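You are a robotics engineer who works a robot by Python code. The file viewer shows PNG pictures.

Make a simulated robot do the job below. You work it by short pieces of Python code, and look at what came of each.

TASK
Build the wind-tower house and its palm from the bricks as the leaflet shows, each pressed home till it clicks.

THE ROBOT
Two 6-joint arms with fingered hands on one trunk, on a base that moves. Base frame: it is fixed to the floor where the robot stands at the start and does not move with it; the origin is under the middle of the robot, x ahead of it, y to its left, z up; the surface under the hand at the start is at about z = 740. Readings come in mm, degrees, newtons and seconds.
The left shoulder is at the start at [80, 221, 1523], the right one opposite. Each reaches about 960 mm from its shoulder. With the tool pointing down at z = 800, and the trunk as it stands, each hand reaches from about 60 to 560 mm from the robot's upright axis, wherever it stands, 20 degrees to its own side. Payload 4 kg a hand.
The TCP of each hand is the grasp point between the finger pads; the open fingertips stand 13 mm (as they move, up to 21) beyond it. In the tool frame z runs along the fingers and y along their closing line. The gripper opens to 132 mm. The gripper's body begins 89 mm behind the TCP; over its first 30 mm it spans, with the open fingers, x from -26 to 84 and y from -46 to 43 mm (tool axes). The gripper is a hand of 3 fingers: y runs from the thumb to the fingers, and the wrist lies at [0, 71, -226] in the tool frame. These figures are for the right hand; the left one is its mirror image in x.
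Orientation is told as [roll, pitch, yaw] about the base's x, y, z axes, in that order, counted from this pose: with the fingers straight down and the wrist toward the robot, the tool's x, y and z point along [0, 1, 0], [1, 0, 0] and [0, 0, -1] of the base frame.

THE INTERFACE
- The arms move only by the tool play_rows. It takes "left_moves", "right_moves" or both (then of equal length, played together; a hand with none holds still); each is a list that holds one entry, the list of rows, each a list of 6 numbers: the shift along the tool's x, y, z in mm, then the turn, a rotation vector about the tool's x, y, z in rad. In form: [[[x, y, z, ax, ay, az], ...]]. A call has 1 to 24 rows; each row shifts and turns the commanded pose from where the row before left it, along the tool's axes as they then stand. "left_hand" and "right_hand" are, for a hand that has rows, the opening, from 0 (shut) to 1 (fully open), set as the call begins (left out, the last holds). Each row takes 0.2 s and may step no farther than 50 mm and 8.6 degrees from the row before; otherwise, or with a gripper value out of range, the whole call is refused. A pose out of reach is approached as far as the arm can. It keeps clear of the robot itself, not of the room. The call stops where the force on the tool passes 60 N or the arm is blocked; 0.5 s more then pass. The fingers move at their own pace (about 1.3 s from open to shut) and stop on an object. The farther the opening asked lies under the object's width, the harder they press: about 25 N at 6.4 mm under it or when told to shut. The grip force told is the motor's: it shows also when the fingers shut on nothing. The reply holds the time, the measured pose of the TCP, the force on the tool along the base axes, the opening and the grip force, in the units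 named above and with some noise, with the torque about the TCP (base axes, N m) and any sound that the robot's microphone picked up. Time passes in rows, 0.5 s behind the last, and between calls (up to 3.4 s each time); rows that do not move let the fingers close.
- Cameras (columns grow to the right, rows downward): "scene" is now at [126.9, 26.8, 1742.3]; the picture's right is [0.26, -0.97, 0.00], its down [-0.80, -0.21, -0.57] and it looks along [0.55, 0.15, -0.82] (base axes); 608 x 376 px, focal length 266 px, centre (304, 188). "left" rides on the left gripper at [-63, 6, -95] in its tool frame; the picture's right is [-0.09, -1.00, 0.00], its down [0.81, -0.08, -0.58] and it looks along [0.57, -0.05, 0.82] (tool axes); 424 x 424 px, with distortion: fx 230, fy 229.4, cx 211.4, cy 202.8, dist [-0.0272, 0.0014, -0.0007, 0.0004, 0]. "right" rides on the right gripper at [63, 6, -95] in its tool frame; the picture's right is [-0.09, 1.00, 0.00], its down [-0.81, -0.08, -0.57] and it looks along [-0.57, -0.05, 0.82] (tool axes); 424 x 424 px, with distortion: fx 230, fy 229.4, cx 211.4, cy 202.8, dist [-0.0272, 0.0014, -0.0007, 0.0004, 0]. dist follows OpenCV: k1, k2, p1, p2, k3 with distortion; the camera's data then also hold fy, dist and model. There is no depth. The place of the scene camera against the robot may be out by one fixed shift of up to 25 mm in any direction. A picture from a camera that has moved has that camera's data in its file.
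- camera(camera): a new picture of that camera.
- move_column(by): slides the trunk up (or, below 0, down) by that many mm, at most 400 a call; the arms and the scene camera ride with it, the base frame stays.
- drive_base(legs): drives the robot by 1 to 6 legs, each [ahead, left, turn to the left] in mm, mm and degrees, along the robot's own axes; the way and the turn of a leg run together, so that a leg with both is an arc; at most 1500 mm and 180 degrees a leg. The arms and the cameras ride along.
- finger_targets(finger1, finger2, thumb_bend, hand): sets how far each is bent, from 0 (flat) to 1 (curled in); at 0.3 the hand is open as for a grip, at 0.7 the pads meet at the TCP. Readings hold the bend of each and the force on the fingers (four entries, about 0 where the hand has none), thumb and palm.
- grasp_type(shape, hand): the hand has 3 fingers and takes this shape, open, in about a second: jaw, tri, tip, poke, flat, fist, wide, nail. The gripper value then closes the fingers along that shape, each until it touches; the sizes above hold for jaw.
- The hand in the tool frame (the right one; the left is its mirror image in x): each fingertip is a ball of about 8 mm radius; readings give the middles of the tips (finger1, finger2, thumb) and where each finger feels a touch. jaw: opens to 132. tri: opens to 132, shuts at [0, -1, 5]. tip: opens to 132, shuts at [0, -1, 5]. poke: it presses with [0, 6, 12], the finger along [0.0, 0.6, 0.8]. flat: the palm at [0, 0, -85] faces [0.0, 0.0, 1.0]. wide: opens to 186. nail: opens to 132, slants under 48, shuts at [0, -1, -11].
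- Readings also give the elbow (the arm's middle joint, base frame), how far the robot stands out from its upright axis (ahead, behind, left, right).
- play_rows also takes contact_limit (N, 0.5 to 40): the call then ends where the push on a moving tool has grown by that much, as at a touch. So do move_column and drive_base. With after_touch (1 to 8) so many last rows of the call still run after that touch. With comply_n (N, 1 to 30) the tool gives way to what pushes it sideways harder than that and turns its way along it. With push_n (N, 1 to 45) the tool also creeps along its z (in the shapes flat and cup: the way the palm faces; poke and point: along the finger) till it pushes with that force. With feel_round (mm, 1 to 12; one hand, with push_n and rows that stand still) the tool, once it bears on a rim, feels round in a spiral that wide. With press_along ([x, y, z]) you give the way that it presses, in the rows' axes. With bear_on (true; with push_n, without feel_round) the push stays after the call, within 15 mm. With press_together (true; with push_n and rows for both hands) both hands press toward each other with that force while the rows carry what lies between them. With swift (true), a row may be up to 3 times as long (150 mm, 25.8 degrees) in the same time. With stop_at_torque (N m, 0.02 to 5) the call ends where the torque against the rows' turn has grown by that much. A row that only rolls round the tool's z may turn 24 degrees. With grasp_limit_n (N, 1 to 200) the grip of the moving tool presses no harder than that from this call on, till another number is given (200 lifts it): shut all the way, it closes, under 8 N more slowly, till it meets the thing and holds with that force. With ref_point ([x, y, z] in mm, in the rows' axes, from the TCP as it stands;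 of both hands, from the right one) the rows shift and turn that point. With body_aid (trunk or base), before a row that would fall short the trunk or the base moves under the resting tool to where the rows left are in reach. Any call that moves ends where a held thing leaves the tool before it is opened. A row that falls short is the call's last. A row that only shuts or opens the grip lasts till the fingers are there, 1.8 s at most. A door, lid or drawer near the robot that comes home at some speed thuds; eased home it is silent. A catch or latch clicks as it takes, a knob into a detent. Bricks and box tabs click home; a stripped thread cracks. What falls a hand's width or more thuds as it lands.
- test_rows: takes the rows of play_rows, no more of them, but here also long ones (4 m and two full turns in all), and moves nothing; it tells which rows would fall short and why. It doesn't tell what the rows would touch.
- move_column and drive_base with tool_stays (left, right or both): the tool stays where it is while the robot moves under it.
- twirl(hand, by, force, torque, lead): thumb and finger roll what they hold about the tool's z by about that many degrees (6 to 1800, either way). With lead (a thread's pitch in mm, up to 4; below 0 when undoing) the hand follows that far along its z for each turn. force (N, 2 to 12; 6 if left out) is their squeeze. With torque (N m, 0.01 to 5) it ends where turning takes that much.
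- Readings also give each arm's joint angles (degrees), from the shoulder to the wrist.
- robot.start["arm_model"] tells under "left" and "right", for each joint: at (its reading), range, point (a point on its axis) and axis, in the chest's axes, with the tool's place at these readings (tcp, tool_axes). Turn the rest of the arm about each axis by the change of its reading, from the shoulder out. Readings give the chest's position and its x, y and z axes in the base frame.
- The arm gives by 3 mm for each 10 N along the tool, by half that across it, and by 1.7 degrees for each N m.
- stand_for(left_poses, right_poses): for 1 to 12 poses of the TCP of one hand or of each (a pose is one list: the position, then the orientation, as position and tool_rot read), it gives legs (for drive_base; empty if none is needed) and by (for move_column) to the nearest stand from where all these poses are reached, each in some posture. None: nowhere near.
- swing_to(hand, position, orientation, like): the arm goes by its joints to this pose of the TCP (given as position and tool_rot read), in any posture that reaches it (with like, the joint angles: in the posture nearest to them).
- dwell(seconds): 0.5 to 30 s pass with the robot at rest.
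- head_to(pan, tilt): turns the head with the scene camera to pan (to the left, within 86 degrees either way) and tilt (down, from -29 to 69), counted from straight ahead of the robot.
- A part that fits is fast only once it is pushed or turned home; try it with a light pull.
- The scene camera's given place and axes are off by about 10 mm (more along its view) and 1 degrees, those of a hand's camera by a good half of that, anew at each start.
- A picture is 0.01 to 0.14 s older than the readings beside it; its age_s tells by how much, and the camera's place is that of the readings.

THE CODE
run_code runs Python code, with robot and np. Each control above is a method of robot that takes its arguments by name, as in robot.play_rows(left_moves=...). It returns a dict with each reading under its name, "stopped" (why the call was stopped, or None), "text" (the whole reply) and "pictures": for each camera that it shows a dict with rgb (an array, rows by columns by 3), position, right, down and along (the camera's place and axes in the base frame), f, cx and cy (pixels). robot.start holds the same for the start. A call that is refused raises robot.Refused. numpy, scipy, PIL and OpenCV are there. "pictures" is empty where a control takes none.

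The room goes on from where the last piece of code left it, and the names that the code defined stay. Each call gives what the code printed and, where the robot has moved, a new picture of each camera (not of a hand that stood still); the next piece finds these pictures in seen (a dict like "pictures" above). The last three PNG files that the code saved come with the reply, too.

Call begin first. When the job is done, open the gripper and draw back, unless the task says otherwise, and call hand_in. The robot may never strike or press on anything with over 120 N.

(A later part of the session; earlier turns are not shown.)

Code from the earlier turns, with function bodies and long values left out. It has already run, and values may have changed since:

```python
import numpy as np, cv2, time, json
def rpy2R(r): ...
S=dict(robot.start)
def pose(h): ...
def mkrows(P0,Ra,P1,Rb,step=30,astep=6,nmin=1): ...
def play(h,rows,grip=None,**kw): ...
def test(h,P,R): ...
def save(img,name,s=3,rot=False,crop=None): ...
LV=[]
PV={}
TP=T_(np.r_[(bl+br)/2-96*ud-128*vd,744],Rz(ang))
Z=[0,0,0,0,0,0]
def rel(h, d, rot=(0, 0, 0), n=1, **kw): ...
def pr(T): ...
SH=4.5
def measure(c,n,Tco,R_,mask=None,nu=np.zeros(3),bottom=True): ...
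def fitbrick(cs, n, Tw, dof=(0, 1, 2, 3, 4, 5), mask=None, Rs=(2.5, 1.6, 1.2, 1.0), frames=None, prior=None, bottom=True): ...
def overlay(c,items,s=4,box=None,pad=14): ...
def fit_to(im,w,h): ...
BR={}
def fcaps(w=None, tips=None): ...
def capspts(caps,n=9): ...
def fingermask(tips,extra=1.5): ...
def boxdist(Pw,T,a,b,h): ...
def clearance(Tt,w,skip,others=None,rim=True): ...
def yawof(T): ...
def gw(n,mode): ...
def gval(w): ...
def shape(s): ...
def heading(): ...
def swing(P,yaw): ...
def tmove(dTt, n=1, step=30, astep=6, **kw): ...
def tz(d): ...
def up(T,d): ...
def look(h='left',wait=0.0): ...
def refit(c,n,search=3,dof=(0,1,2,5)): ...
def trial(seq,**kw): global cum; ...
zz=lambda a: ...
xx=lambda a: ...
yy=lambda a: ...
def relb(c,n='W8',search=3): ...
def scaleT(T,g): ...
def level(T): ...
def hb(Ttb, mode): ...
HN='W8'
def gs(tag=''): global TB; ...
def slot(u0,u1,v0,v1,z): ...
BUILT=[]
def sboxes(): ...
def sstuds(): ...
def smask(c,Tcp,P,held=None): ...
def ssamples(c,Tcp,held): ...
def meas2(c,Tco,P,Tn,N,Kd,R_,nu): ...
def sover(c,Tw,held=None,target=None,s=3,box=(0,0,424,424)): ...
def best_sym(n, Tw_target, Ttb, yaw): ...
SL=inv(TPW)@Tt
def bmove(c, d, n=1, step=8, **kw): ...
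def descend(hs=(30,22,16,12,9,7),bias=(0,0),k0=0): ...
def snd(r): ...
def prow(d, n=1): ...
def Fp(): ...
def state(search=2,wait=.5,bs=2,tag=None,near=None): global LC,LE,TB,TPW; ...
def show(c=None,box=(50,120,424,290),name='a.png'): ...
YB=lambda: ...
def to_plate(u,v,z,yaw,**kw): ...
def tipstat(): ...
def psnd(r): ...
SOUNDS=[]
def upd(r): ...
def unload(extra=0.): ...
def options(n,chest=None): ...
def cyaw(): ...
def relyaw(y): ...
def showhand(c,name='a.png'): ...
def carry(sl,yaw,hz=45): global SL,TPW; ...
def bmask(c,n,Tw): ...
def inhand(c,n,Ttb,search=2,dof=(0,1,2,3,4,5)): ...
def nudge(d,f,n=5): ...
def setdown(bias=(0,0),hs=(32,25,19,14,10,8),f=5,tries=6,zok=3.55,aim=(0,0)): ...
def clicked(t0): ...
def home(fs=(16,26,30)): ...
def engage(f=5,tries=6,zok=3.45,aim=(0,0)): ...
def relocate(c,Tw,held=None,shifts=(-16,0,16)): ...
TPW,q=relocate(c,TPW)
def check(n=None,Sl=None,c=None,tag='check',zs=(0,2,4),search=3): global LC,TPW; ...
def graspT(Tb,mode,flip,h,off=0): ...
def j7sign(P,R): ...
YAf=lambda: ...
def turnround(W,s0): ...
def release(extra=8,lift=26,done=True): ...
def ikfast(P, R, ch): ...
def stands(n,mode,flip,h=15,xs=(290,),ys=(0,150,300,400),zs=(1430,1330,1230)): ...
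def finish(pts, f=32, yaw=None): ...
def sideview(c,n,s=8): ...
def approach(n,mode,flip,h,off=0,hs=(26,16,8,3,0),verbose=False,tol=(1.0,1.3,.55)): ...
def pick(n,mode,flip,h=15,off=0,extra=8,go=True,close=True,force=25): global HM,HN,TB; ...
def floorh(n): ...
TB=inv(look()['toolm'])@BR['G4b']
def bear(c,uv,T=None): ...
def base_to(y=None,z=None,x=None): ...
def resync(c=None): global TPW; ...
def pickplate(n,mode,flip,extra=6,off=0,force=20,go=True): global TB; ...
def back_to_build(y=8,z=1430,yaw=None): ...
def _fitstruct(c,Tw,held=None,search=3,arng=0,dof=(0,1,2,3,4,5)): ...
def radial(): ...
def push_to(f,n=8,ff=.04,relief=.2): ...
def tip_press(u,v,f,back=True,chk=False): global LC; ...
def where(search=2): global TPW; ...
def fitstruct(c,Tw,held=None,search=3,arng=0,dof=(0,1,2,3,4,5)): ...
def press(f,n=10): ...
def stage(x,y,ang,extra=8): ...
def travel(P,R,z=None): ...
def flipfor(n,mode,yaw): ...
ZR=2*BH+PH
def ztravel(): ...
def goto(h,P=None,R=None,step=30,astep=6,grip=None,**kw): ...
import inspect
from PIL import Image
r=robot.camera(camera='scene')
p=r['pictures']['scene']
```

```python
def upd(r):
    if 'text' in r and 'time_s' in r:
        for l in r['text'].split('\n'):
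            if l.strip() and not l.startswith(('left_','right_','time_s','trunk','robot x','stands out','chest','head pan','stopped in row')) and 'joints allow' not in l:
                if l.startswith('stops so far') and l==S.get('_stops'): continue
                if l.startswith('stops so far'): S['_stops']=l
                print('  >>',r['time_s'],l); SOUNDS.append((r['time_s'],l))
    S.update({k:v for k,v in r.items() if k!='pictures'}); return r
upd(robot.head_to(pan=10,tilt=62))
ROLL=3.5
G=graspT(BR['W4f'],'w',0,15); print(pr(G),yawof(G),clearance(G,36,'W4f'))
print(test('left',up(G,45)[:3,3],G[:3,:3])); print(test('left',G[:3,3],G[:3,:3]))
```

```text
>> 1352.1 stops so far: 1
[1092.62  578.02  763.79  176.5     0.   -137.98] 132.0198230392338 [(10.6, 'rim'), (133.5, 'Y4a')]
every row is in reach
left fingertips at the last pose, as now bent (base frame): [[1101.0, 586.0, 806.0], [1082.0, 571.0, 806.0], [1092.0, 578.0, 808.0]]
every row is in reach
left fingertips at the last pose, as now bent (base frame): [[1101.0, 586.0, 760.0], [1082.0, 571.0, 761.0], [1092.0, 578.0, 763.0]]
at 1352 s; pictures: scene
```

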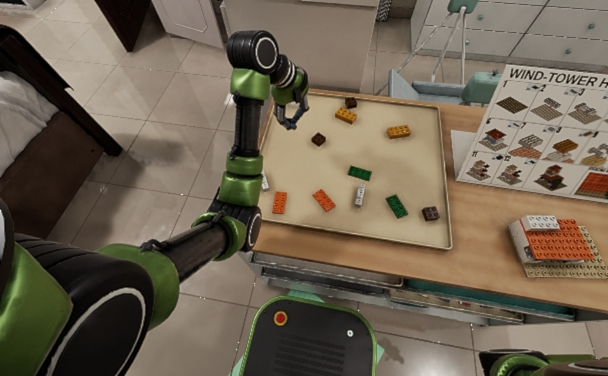

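```python
print(S['left_elbow'],S['right_elbow'],S['right_position'],S['left_joint angles'])
ROLL=3.5
c=pick('W4f','w',0,h=15,extra=4)
print(S['left_elbow'])
showhand(c) if 'showhand' in globals() else None
```

```text
[586.1, 598.2, 863.5] [406.0, 34.1, 824.1] [406.3, -254.6, 837.8] [-1.9, 27.4, 0.0, 109.7, 29.8, -105.3, 148.5]
W4f [1092.62  578.02  763.79] 132 [(10.6, 'rim'), (133.5, 'Y4a')]
  at grasp [ 0.63  0.88 -0.53  0.09  0.04 -0.11] 0.84
  shut [ 1.25 -0.61 18.05  5.12  0.32  1.23] 0.93 w 28.3 gf 24.6 ff [12.7, 11.7, 0.0, 0.0, 24.4, 0.1] [ 21.2   4.4  22.6   5.2 -21.    3.1] touch [[-10.7, 16.3, 4.6], [12.3, 15.5, 4.1], [-0.2, -15.6, 2.7]] F [0.3, 0.3, 0.2]
  lifted [ 1.12 -0.6  17.95  5.14  0.25  1.19] 0.9 w 28.3 gf 25.0 ff [12.7, 11.7, 0.0, 0.1, 24.4, 0.0] [ 21.2   4.4  22.6   5.2 -21.    3.1] touch [[-10.6, 15.4, 5.4], [12.2, 16.0, 3.7], [0.1, -14.5, 3.1]] F [-0.5, 0.0, 0.8]
[709.0, 613.7, 996.0]
at 1367 s; pictures: scene, left, a.png
```

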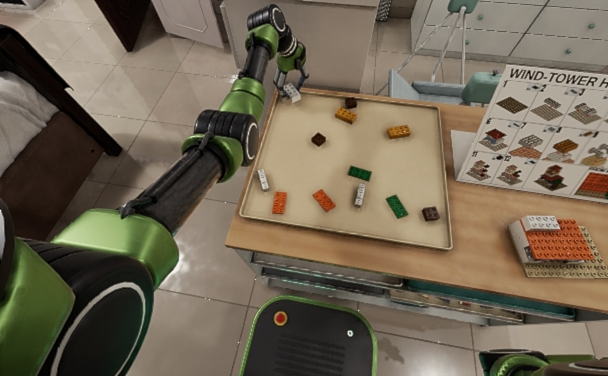

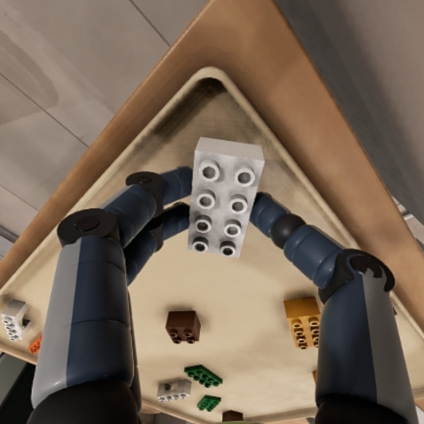

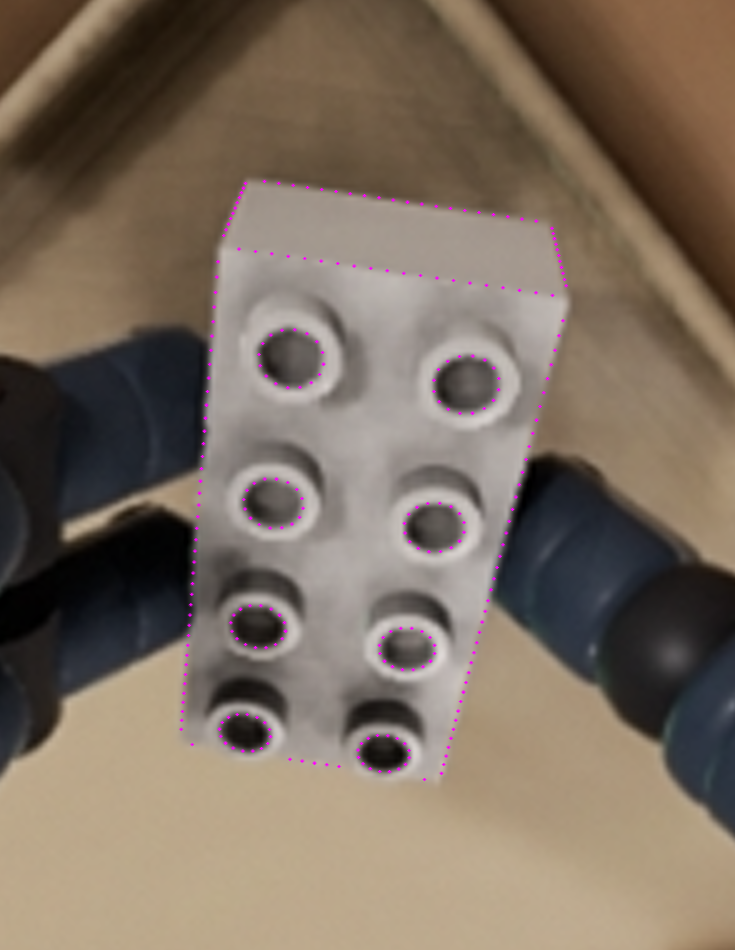

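```python
P,R=pose('left'); goto('left',[P[0],P[1],830],R,step=20)
goto('left',[930,560,860],[0,0,135])
base_to(z=1380)
goto('left',[800,560,870],[0,0,135])
base_to(y=15,x=290)
gs(); resync()
```

```text
base [294.5, 387.0, -0.6] [300.0, 386.5, 1378.6] hand [928.5, 558.5, 857.1] [1.0, 19.0, 0.0, 86.0, 28.0, -76.0, 135.0] elbow [535.1, 606.9, 1037.2]
base [290.5, 1.3, -1.4] [292.0, 3.2, 1377.8] hand [794.2, 171.8, 870.1] [1.0, 0.0, 0.0, 112.0, 28.0, -82.0, 138.0] elbow [413.0, 222.0, 1002.2]
 [ 0.66 -1.2  18.01  2.87 -0.3   1.21] 0.83 w 27.3 gf 24.9 ff [11.7, 11.2, 0.0, 0.0, 22.9, 0.0] [ 20.3   5.2  20.    5.2 -21.7   3.7] touch [[-10.6, 14.5, 4.3], [13.1, 15.0, 3.6], [0.0, -17.1, 3.6]] F [0.7, -0.6, -0.1]
resync 1 [-2.2  1.4] [0. 0.]
at 1384 s; pictures: scene, right, left
```

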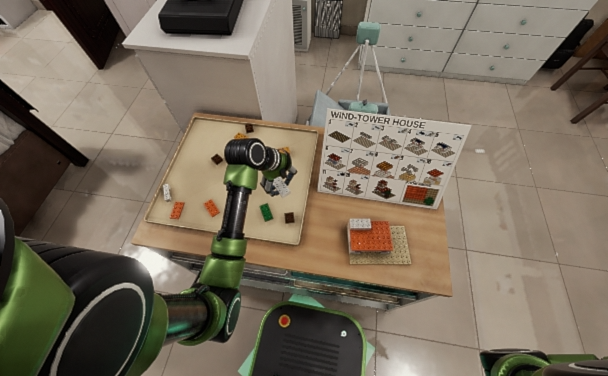

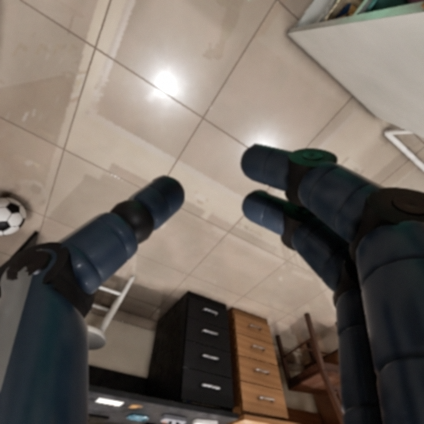

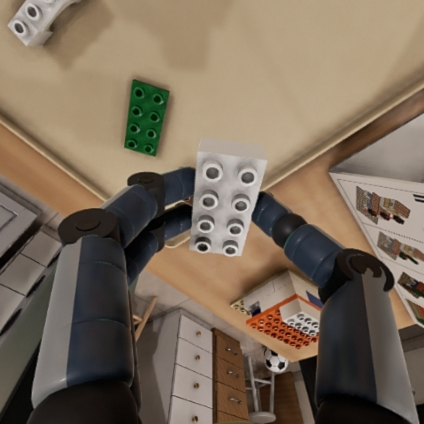

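```python
print(YB(),YAf())
goto('left',[820,420,850],[0,0,150]); c=gs(); resync()
stage(835,470,95)
print(S['left_joint angles'])
```

```text
98.69975281612476 -171.30024718387523
 [ 0.99 -1.3  18.16  2.64  0.39  1.02] 0.83 w 27.9 gf 25.0 ff [11.2, 12.4, 0.0, 0.0, 23.6, 0.1] [ 20.3   5.2  19.9   3.7 -21.7   3.7] touch [[-11.0, 14.7, 4.1], [11.9, 14.9, 4.1], [-0.7, -16.4, 3.8]] F [0.8, 0.0, -0.4]
resync 1 [-1.   0.5] [0. 0.]
stage W4f -174 [(32.9, 'N2b'), (37.3, 'O4b')] (56, 'O4b')
  down [-0.19, -0.07, 0.84]
  lies [836.44 469.56 744.29   0.     0.    95.28] 0.95
[31.9, 13.2, 0.0, 83.1, 16.4, -62.3, 152.1]
at 1398 s; pictures: scene, left
```

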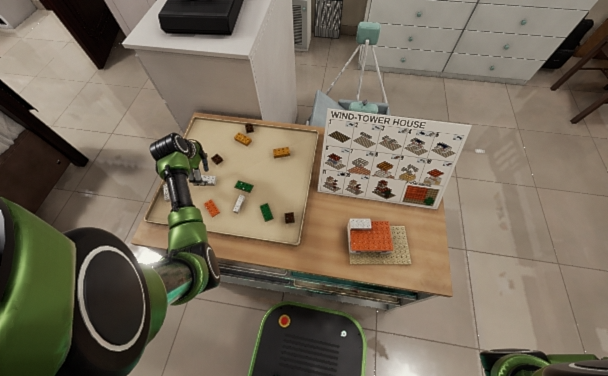

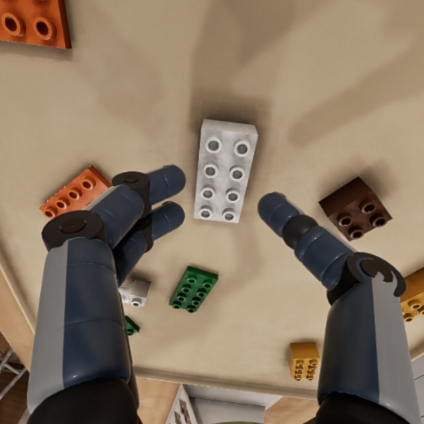

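```python
ROLL=1
rel('left',[0,0,25],n=2)
fl=flipfor('W4f','e',95); print(fl)
c=pick('W4f','e',fl,h=16)
```

```text
0
W4f [836.45 469.49 764.69] 95 [(53.4, 'G4a'), (66.5, 'O4b')]
  at grasp [-0.15 -0.26  0.44 -0.26 -0.08  0.16] 0.89
  shut [-0.02  0.62 20.33  1.72 -0.05  0.26] 0.85 w 57.2 gf 25.3 ff [13.5, 12.7, 0.1, 0.1, 26.2, 0.0] [ 37.6   4.9  38.1   4.7 -35.8   3.3] touch [[-12.4, 33.0, 4.6], [12.3, 32.8, 5.2], [-0.6, -31.0, 3.9]] F [-0.1, 0.1, 0.3]
  lifted [ 0.    0.59 20.38  1.81 -0.05  0.18] 0.89 w 57.2 gf 25.0 ff [13.5, 12.7, 0.1, 0.0, 26.2, 0.0] [ 37.6   4.9  38.1   4.7 -35.8   3.3] touch [[-12.0, 33.1, 5.2], [11.7, 33.4, 5.0], [-0.3, -31.2, 3.7]] F [0.1, 0.3, 0.0]
at 1417 s; pictures: scene, left
```

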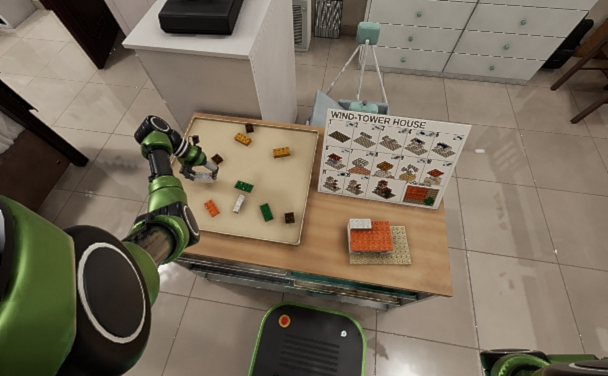

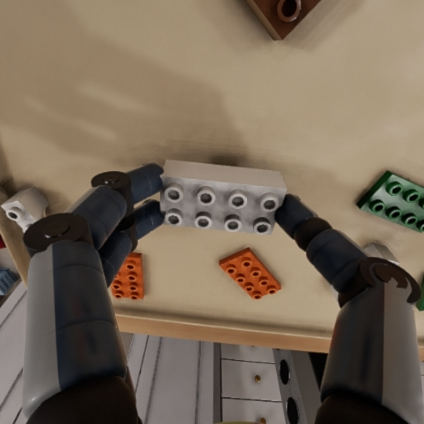

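```python
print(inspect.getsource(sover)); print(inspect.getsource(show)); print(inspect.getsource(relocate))
c=carry(slot(0,4,4,6,ZR),YB(),hz=38)
save(sover(c,TPW,(HN,TB),(HN,SL)),'a.png',1) if False else None
o=sover(c,TPW,(HN,TB),(HN,SL)); print(type(o))
```

```text
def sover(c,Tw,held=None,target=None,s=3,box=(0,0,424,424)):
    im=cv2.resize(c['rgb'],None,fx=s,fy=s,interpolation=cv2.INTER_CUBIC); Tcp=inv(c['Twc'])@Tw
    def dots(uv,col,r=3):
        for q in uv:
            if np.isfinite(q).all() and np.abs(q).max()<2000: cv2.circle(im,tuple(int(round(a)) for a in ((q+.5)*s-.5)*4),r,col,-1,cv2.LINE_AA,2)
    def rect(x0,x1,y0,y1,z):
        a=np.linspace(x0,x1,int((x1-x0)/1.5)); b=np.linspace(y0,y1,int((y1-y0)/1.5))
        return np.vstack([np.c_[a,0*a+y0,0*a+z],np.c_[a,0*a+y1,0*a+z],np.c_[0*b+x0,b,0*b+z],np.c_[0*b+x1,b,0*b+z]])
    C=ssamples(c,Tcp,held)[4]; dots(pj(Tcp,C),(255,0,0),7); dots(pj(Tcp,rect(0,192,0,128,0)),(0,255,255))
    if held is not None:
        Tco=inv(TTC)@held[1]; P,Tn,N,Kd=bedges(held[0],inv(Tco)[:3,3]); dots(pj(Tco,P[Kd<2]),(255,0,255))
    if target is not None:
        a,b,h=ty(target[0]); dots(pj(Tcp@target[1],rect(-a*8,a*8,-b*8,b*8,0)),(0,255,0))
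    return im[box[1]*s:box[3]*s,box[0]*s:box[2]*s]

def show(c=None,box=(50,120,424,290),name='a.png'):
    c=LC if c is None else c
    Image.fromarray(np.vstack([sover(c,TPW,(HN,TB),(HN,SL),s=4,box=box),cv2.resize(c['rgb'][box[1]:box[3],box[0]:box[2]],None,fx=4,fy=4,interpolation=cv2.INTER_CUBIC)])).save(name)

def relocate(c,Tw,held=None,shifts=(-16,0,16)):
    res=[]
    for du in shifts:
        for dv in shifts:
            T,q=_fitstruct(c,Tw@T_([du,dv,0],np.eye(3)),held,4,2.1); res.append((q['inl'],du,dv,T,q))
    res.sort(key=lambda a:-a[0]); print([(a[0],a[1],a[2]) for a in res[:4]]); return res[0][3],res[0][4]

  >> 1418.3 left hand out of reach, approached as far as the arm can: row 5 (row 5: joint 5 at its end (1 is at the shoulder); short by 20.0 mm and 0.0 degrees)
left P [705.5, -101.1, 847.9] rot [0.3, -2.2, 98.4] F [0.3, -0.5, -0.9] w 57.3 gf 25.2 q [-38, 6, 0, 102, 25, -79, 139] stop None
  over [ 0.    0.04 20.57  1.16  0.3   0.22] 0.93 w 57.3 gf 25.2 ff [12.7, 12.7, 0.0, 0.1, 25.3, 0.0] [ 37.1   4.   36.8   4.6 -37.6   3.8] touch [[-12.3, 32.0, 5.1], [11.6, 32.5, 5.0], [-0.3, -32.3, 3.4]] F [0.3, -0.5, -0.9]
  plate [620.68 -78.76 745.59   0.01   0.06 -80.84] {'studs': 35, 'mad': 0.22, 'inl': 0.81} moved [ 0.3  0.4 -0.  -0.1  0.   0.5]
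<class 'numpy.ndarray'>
at 1425 s; pictures: scene, left
```

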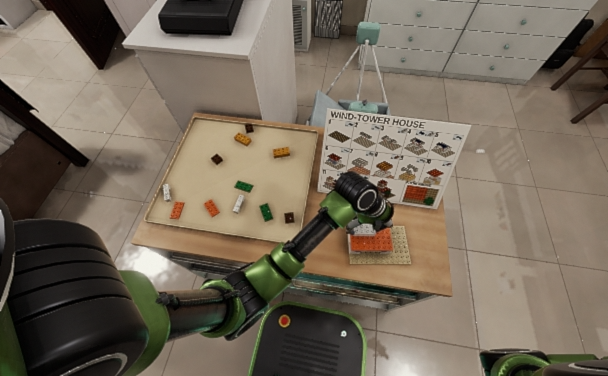

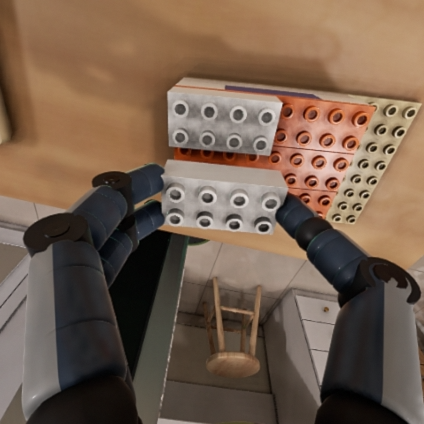

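```python
Image.fromarray(sover(c,TPW,(HN,TB),(HN,SL),box=(100,50,424,290))).save('a.png')
okk=setdown(bias=(0,-1.6),hs=(26,20,15,11,9,8),aim=(0,-.3)); print(okk); show(name='b.png')
```

```text
None err [ 3.01 -0.32 37.25 -0.6   0.9  -0.94] hand [-0.    0.04 20.57  1.16  0.31  0.22] 0.93 35 0.81 Fp [ 0.  -0.3  0. ]
  26 err [ 0.47 -1.34 26.43 -0.11  0.1   0.12] hand [-0.04  0.08 20.52  1.1   0.28  0.22] 0.92 34 0.8 Fp [-0.1 -0.2 -0.1]
  20 err [-0.74 -2.89 20.9  -0.11  0.07  0.1 ] hand [-0.03  0.06 20.53  1.13  0.29  0.22] 0.92 33 0.82 Fp [0.1 0.3 0.2]
  15 err [-0.64 -1.31 15.02  0.31  0.    0.17] hand [-0.24  0.04 20.47  1.18 -0.12  0.16] 0.89 32 0.82 Fp [-0.2  0.2  0. ]
  11 err [-0.72 -1.78 11.31  0.12  0.09  0.1 ] hand [-0.14  0.06 20.5   1.12  0.04  0.23] 0.87 32 0.83 Fp [-0.1  0.  -0.3]
  9 err [-0.69 -2.13  9.55  0.05  0.05  0.14] hand [-0.09  0.03 20.53  1.18  0.1   0.19] 0.89 25 0.83 Fp [-0.1 -0.  -0. ]
  end 8 err [-0.72 -2.45  8.86  0.01  0.07  0.11] hand [-0.09  0.03 20.52  1.16  0.13  0.22] 0.88 25 0.82 Fp [-0.1  0.  -0.1]
  low err [ 0.25 -0.7   7.22  0.1   0.12  0.1 ] hand [-0.13  0.06 20.48  1.09  0.07  0.24] 0.89 25 0.81 Fp [ 0.1 -0.3 -0. ]
  touch err [ 0.15 -0.44  2.99 -0.18 -0.25  0.17] hand [ 0.03 -0.04 20.13  1.41  0.46  0.09] 0.89 23 0.82 Fp [-1.6  0.2  6.6]
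True
at 1436 s; pictures: scene, left, a.png, b.png
```

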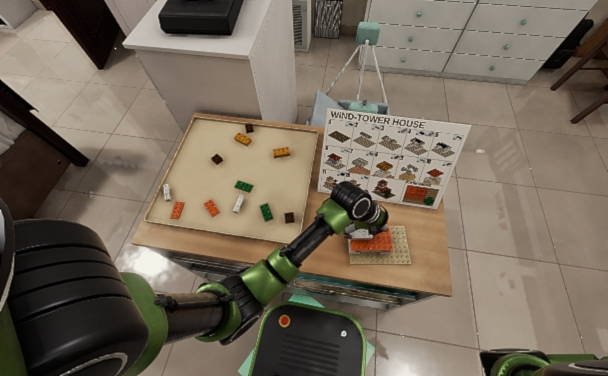

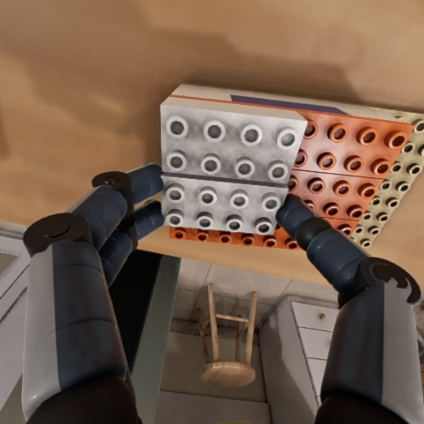

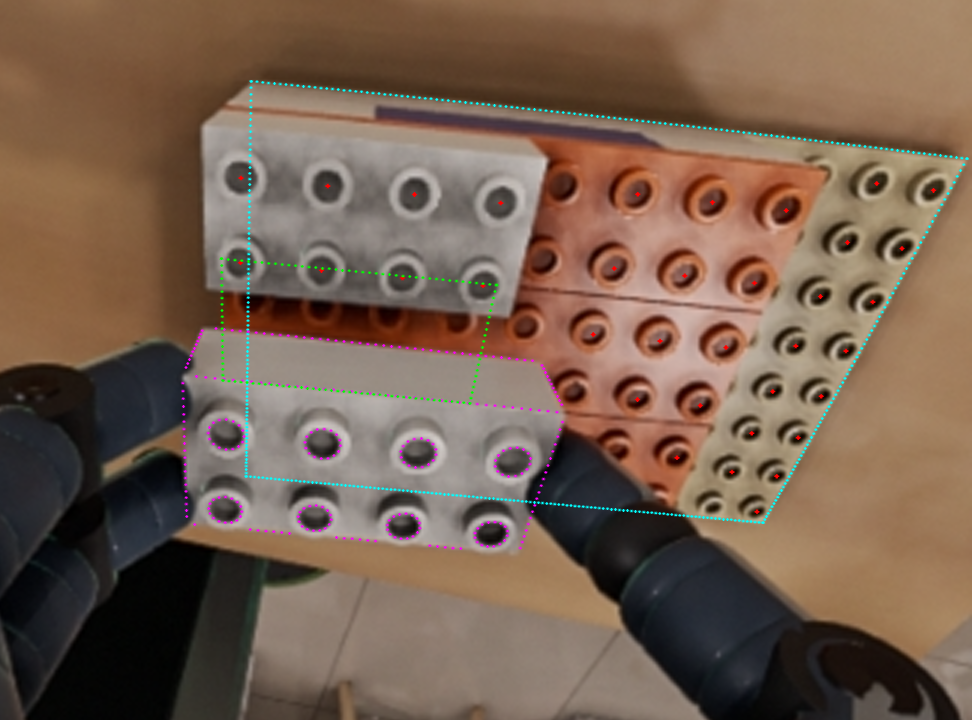

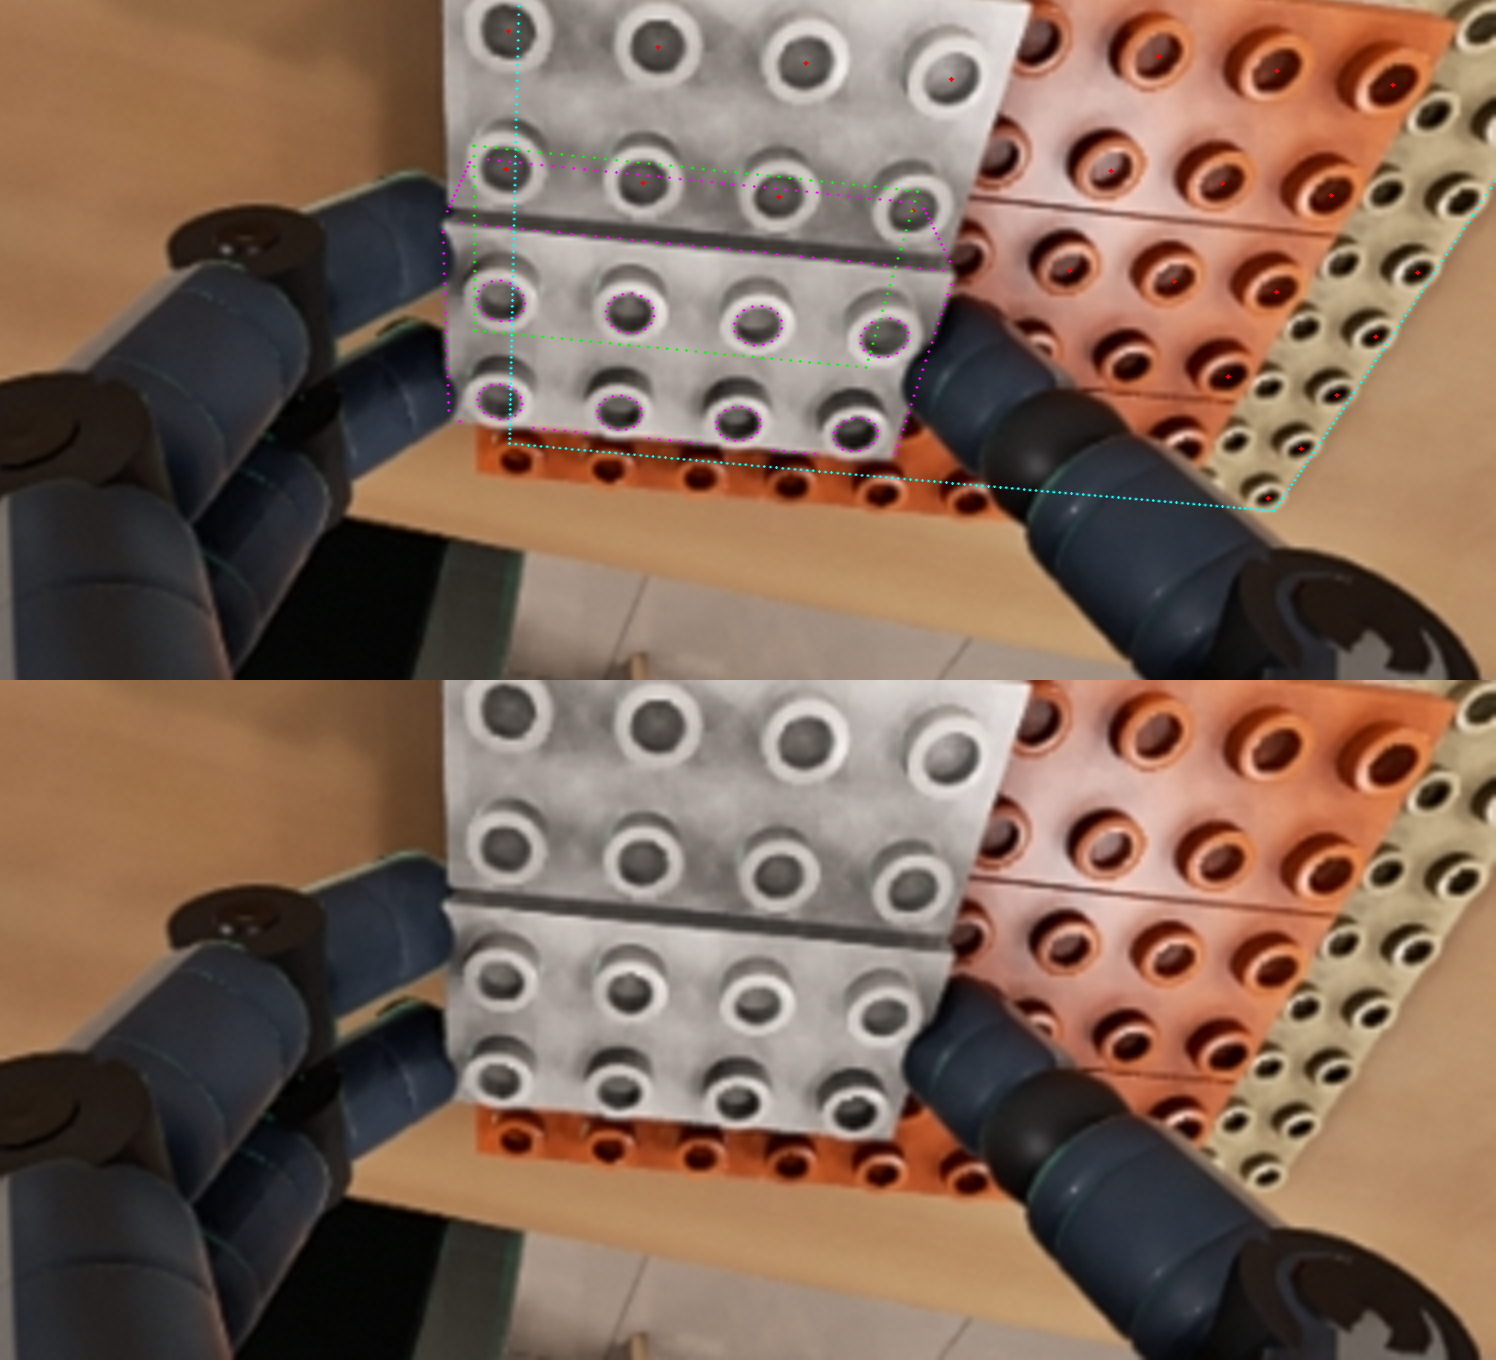

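```python
ok=home(); print(ok)
c=release(done=ok); show()
```

```text
16N err [ 0.12 -0.34  2.66 -0.12 -0.24  0.14] hand [-0.01 -0.03 19.42  1.22  0.48  0.1 ] 0.89 23 0.82 Fp [-1.4 -1.  14.9]
  >> 1440.8 heard: click
  26N err [ 0.05 -0.23 -0.17 -0.41 -0.18 -0.04] hand [ 0.03  0.78 18.62  0.98  0.86  0.26] 0.92 23 0.81 Fp [ 0.1 -1.9 24.5]
True
check W4f [ 0.03 -0.17 -0.21 -0.35 -0.08 -0.01] 0.89 365 34 0.79
  plate moved [-4.3 -2.3 -0.2  0.1 -0.   0.3]
at 1448 s; pictures: scene, left, a.png
```

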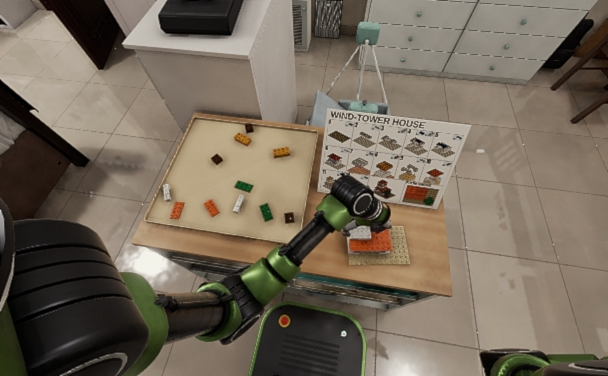

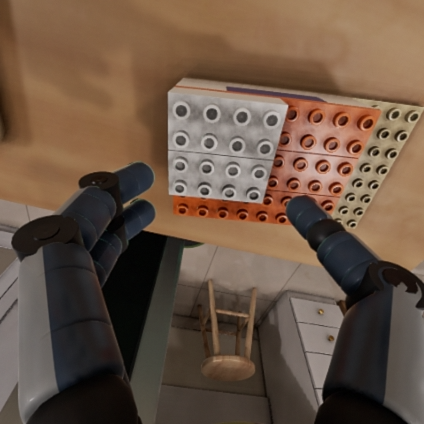

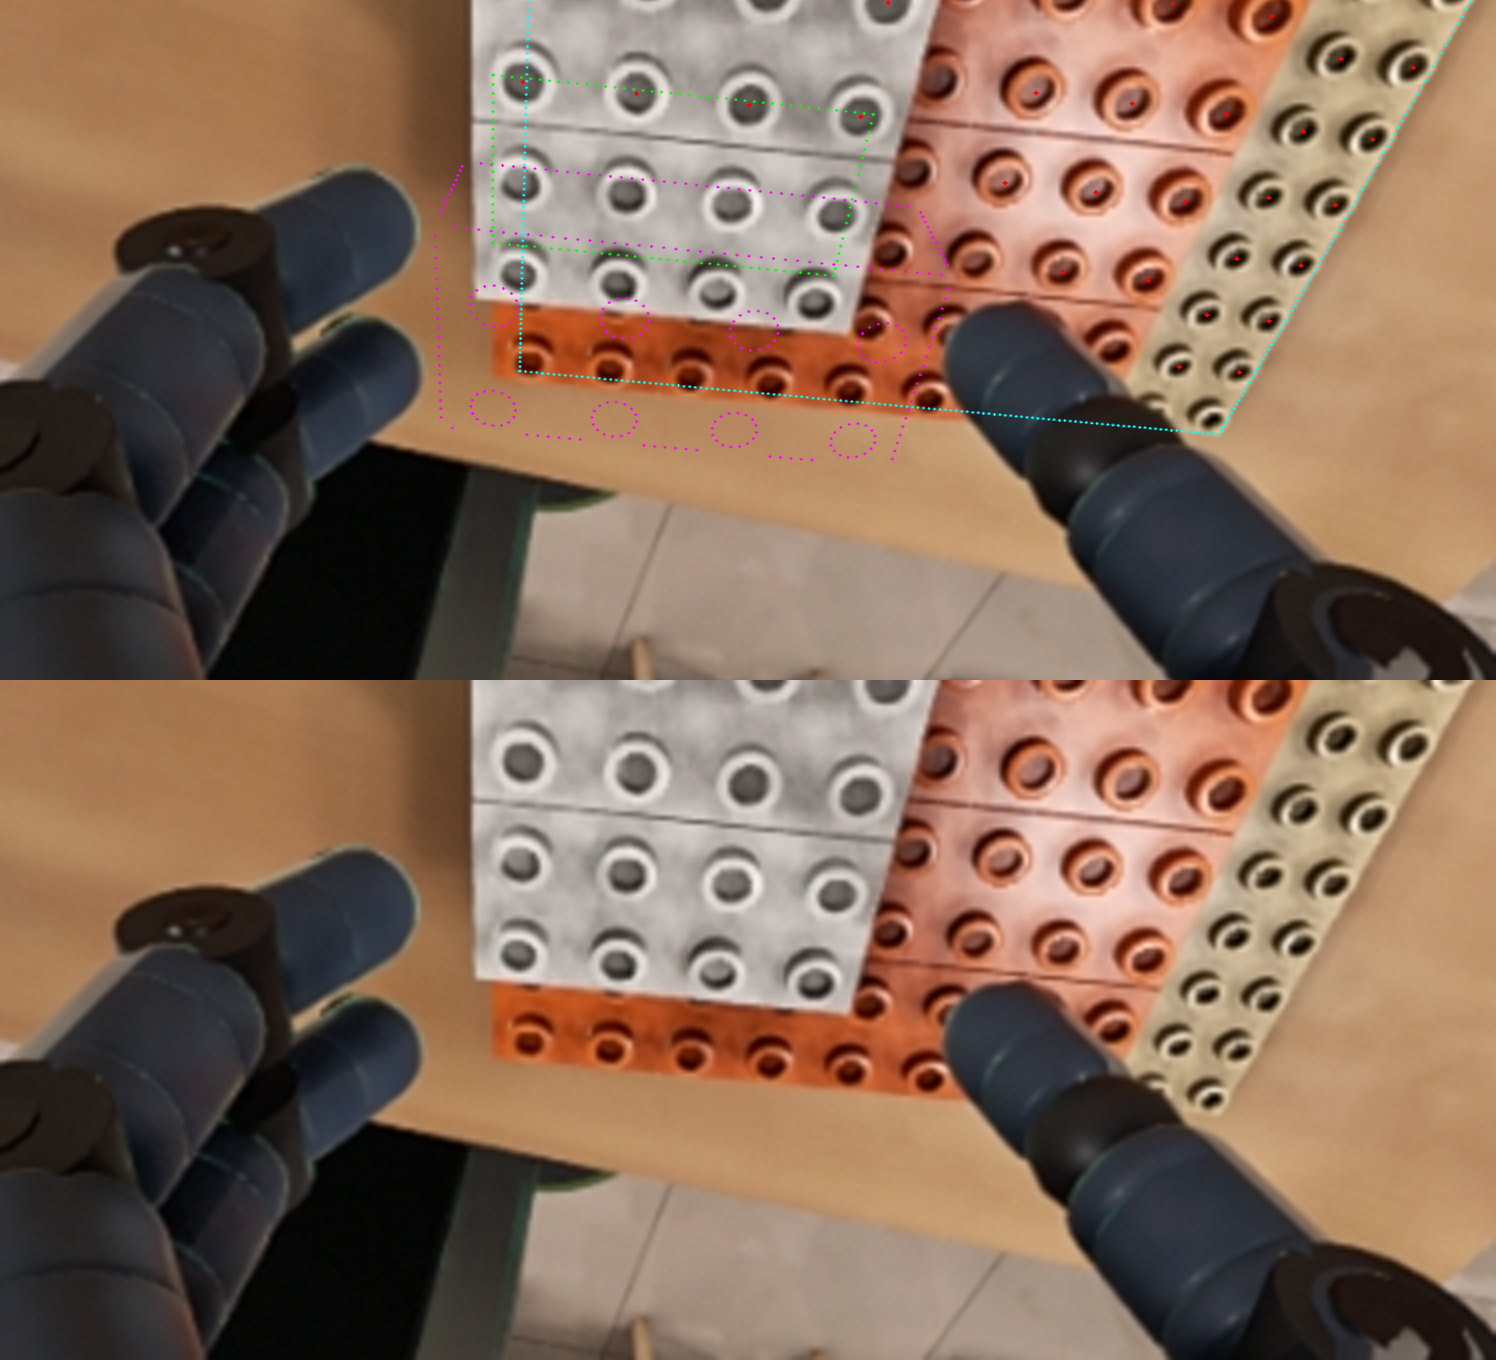

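```python
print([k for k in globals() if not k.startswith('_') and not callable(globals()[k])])
print(pr(TPW), (TPW@[96,64,0,1]).round(1))
p0=robot.start['pictures']['scene']; save(p0['rgb'],'a.png',2)
import os; print(sorted(os.listdir('.')))
```

```text
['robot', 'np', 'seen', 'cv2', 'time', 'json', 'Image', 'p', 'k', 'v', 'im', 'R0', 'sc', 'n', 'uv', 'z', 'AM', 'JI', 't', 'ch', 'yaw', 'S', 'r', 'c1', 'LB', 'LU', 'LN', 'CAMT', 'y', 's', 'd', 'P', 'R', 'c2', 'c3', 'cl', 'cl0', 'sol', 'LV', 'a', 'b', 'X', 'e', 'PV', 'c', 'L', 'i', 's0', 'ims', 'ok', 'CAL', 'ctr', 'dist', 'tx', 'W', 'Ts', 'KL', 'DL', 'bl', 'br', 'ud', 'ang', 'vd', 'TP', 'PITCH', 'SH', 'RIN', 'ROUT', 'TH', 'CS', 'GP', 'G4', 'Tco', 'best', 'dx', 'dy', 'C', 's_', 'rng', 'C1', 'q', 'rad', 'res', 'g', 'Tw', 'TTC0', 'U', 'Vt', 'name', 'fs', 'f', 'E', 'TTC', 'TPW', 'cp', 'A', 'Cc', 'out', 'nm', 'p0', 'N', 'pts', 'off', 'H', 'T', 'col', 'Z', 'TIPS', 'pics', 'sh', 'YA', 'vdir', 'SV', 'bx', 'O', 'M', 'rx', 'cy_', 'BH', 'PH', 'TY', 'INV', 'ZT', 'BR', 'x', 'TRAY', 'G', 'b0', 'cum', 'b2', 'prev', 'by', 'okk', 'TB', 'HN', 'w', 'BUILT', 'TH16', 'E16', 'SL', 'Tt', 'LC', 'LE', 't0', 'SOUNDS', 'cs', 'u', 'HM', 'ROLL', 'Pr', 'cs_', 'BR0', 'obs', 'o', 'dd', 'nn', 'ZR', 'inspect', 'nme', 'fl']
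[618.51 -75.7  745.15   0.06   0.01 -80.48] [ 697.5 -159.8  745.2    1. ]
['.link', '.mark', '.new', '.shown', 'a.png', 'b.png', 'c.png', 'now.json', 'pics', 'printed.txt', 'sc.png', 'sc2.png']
at 1448 s; pictures: a.png
```

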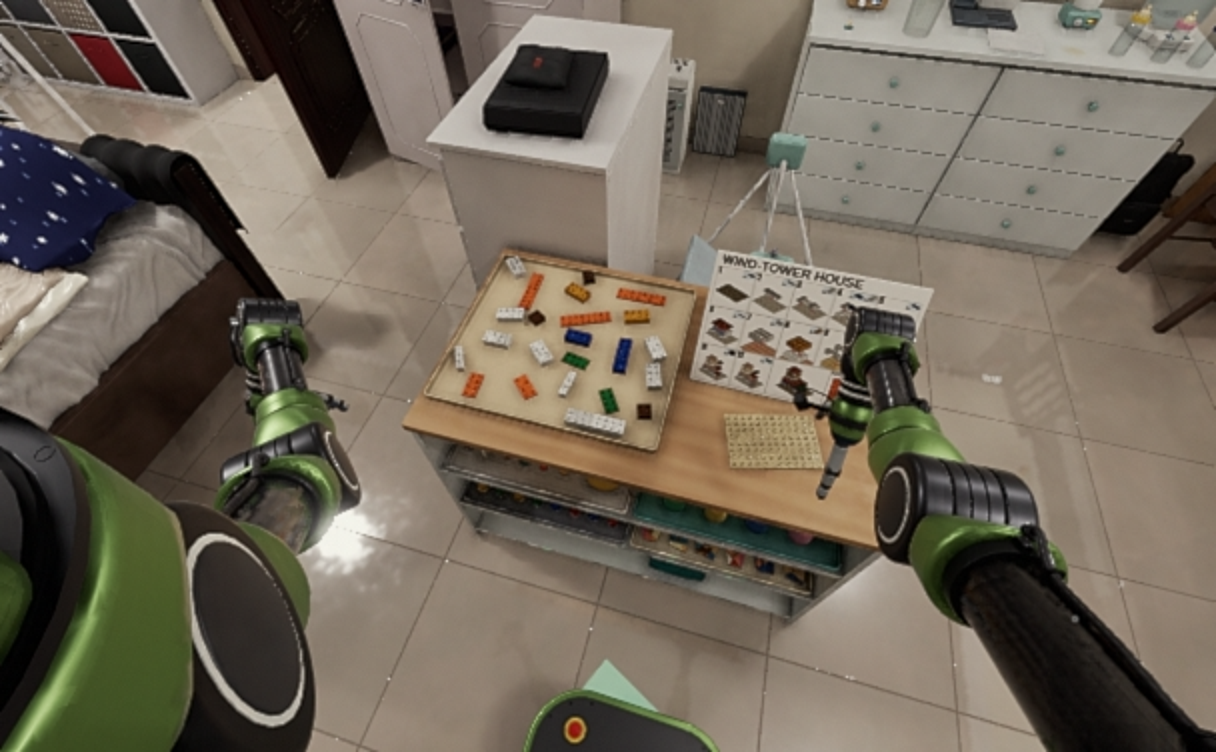

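```python
def bp(p,u,v,z):
    d=p['along']+(u-p['cx'])/p['f']*p['right']+(v-p['cy'])/p['f']*p['down']; return p['position']+d*(z-p['position'][2])/d[2]
save(p0['rgb'],'a.png',8,crop=(270,170,430,250))
r=robot.camera(camera='scene'); p1=r['pictures']['scene']
save(p1['rgb'],'b.png',8,crop=(255,195,425,275))
print(pr(TP) if np.shape(TP)==(4,4) else TP)
print({n:BR[n][:2,3].round(1).tolist() for n in BR})
```

```text
[579.67 -56.86 744.     0.     0.   -75.9 ]
{'O4a': [705.2, 536.3], 'O4b': [732.6, 418.7], 'G4a': [836.6, 330.7], 'G4b': [749.6, 225.1], 'Y4a': [1044.2, 391.6], 'Y4b': [1003.3, 224.4], 'A4a': [761.5, 325.8], 'A4b': [761.9, 594.8], 'N2a': [738.7, 140.4], 'N2b': [932.8, 464.0], 'N2c': [1104.9, 380.0]}
at 1448 s; pictures: a.png, b.png
```

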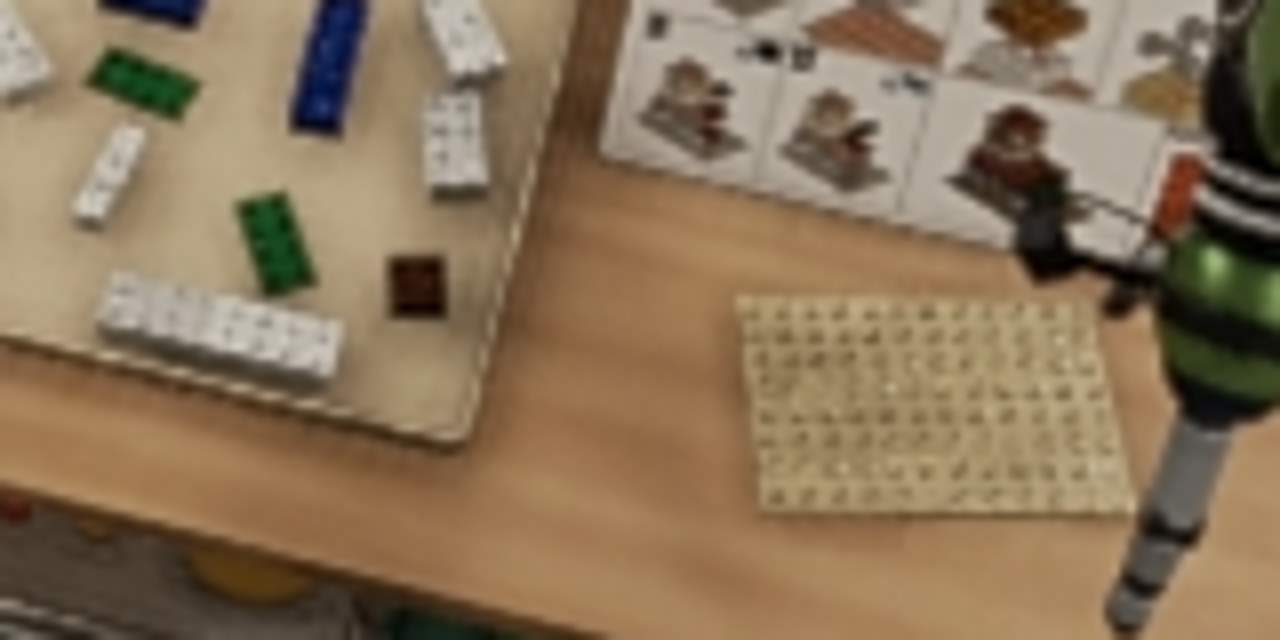

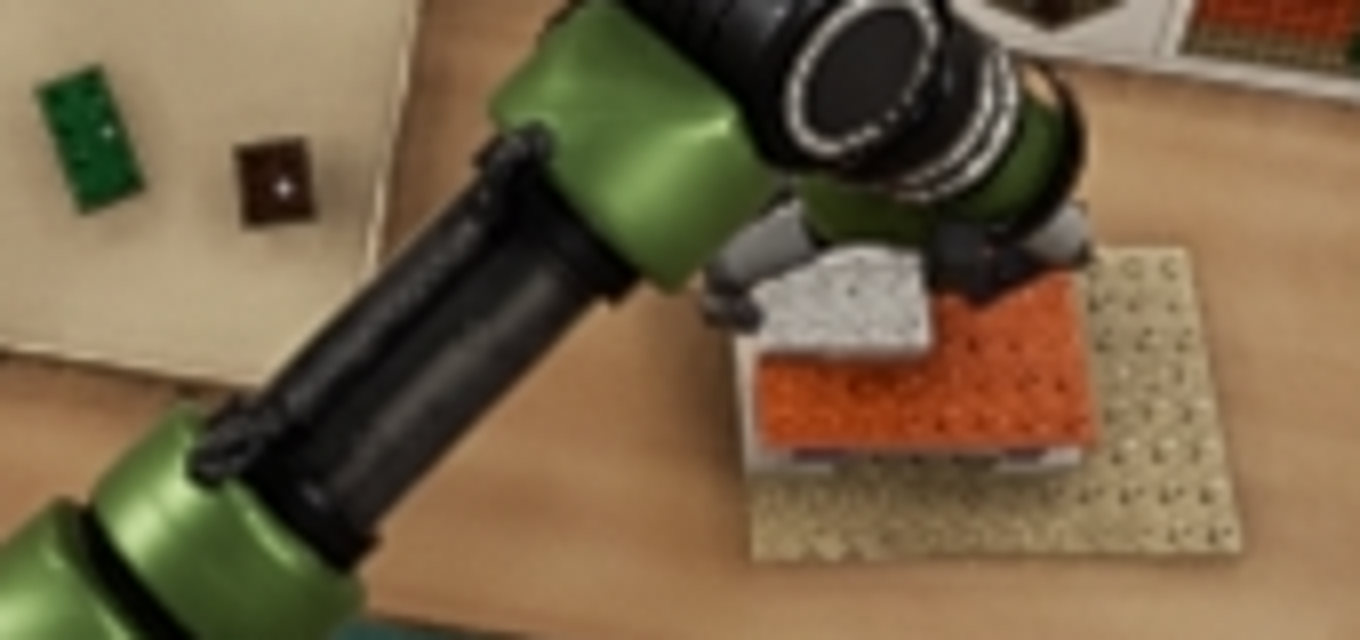

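```python
def cr(p,box,x,y,z,s=8): return bp(p,box[0]+(x+.5)/s-.5,box[1]+(y+.5)/s-.5,z)[:2]
b0_=(270,170); b1_=(255,195)
C0=np.array([cr(p0,b0_,*q,746) for q in [(761,513),(1136,514),(1084,301),(737,296)]])
n0=cr(p0,b0_,418,286,758); g0=cr(p0,b0_,275,243,751)
C1=np.array([cr(p1,b1_,*q,746) for q in [(753,558),(1242,551),(1187,249)]])
n1=cr(p1,b1_,276,182,758); g1=cr(p1,b1_,91,138,751)
print(C0.round(0),n0.round(),g0.round()); print(C1.round(),n1.round(),g1.round())
off0=(BR['N2a'][:2,3]-n0+BR['G4b'][:2,3]-g0)/2; off1=(BR['N2a'][:2,3]-n1+BR['G4b'][:2,3]-g1)/2
print(off0,off1)
PC0=C0.mean(0)+off0; PC1=(C1[0]+C1[2])/2+off1
print(PC0,PC1,PC1-PC0,np.linalg.norm(PC1-PC0), np.degrees(np.arctan2(*(C0[1]-C0[0])[::-1])),np.degrees(np.arctan2(*(C1[1]-C1[0])[::-1])))
```

```text
[[ 635.  -92.]
 [ 684. -276.]
 [ 805. -244.]
 [ 759.  -62.]] [713. 105.] [723. 188.]
[[ 599.  -95.]
 [ 631. -282.]
 [ 753. -263.]] [720. 114.] [731. 196.]
[26.178 36.356] [18.668 27.265]
[ 746.675 -132.159] [ 694.864 -151.774] [-51.811 -19.614] 55.399498777395664 -75.0559497486149 -80.45495872910179
at 1448 s; pictures: none, as the robot has not moved
```

```python
print(type(LV),len(LV),[type(a) for a in (LV.values() if isinstance(LV,dict) else LV)][:3], list(LV.keys()) if isinstance(LV,dict) else '')
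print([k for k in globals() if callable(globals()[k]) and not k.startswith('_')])
print(len(os.listdir('pics')))
```

```text
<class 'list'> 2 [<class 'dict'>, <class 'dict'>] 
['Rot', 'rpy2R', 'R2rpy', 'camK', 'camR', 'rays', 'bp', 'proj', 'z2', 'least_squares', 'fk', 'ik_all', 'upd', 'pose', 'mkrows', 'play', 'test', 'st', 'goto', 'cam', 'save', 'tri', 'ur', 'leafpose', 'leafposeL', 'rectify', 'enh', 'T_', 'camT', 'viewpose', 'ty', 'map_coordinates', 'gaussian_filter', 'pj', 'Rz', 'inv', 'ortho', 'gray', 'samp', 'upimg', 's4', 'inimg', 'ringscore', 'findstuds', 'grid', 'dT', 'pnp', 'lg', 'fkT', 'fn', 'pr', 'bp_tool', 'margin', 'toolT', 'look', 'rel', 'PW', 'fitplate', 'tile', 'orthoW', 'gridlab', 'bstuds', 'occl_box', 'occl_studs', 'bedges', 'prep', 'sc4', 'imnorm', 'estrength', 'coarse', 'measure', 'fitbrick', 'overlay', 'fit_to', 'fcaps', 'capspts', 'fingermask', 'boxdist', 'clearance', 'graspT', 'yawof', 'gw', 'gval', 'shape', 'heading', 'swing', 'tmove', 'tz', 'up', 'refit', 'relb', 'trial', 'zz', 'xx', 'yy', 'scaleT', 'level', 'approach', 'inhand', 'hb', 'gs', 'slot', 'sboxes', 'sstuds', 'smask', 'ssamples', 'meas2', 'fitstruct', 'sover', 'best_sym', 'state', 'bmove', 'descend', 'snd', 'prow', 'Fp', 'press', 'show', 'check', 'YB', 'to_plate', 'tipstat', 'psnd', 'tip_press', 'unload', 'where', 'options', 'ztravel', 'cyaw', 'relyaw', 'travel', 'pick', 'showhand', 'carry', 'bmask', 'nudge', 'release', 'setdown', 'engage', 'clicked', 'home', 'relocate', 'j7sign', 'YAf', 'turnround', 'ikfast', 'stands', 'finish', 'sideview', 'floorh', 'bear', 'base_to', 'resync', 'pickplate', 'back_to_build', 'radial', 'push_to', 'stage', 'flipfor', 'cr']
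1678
at 1448 s; pictures: none, as the robot has not moved
```

```python
import types
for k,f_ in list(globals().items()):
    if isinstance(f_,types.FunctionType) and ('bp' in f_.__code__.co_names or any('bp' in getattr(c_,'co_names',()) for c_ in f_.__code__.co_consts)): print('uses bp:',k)
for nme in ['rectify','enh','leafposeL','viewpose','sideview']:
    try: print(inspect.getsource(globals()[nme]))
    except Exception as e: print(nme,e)
print([ (k,np.shape(v)) for k,v in LV[0].items()]); print(type(PV),len(PV))
```

```text
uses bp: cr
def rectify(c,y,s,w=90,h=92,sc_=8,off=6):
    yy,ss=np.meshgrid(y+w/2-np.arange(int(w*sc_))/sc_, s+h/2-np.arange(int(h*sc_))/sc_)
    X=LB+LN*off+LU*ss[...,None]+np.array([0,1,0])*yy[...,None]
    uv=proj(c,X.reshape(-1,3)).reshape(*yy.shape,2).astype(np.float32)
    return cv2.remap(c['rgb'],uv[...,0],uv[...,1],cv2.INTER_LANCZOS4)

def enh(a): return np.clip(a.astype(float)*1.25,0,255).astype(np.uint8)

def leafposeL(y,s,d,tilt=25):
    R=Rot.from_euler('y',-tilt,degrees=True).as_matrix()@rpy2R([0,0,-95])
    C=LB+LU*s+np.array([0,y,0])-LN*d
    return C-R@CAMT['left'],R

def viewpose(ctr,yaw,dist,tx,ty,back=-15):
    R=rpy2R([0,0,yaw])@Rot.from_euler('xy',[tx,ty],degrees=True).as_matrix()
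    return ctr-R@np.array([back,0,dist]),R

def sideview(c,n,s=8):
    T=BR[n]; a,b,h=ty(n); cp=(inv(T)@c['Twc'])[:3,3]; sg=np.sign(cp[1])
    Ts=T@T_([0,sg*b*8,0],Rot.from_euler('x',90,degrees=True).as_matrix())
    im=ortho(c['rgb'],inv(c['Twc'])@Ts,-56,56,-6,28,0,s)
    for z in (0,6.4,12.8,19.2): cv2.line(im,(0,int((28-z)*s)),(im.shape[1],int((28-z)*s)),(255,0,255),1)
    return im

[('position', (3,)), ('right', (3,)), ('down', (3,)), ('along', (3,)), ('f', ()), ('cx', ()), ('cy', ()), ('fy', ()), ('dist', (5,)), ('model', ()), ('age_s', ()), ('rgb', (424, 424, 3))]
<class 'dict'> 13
at 1448 s; pictures: none, as the robot has not moved
```

```python
print(list(PV.keys())); print({k:(type(v), (list(v.keys()) if isinstance(v,dict) else np.shape(v) if not isinstance(v,(tuple,list)) else [type(a) for a in v])) for k,v in list(PV.items())[:2]})
```

```text
[5, 4, 3, 2, 6, 7, 8, 9, 10, 'A', 'F', 12, 11]
{5: (<class 'tuple'>, [<class 'dict'>, <class 'int'>, <class 'int'>]), 4: (<class 'tuple'>, [<class 'dict'>, <class 'int'>, <class 'int'>])}
at 1448 s; pictures: none, as the robot has not moved
```

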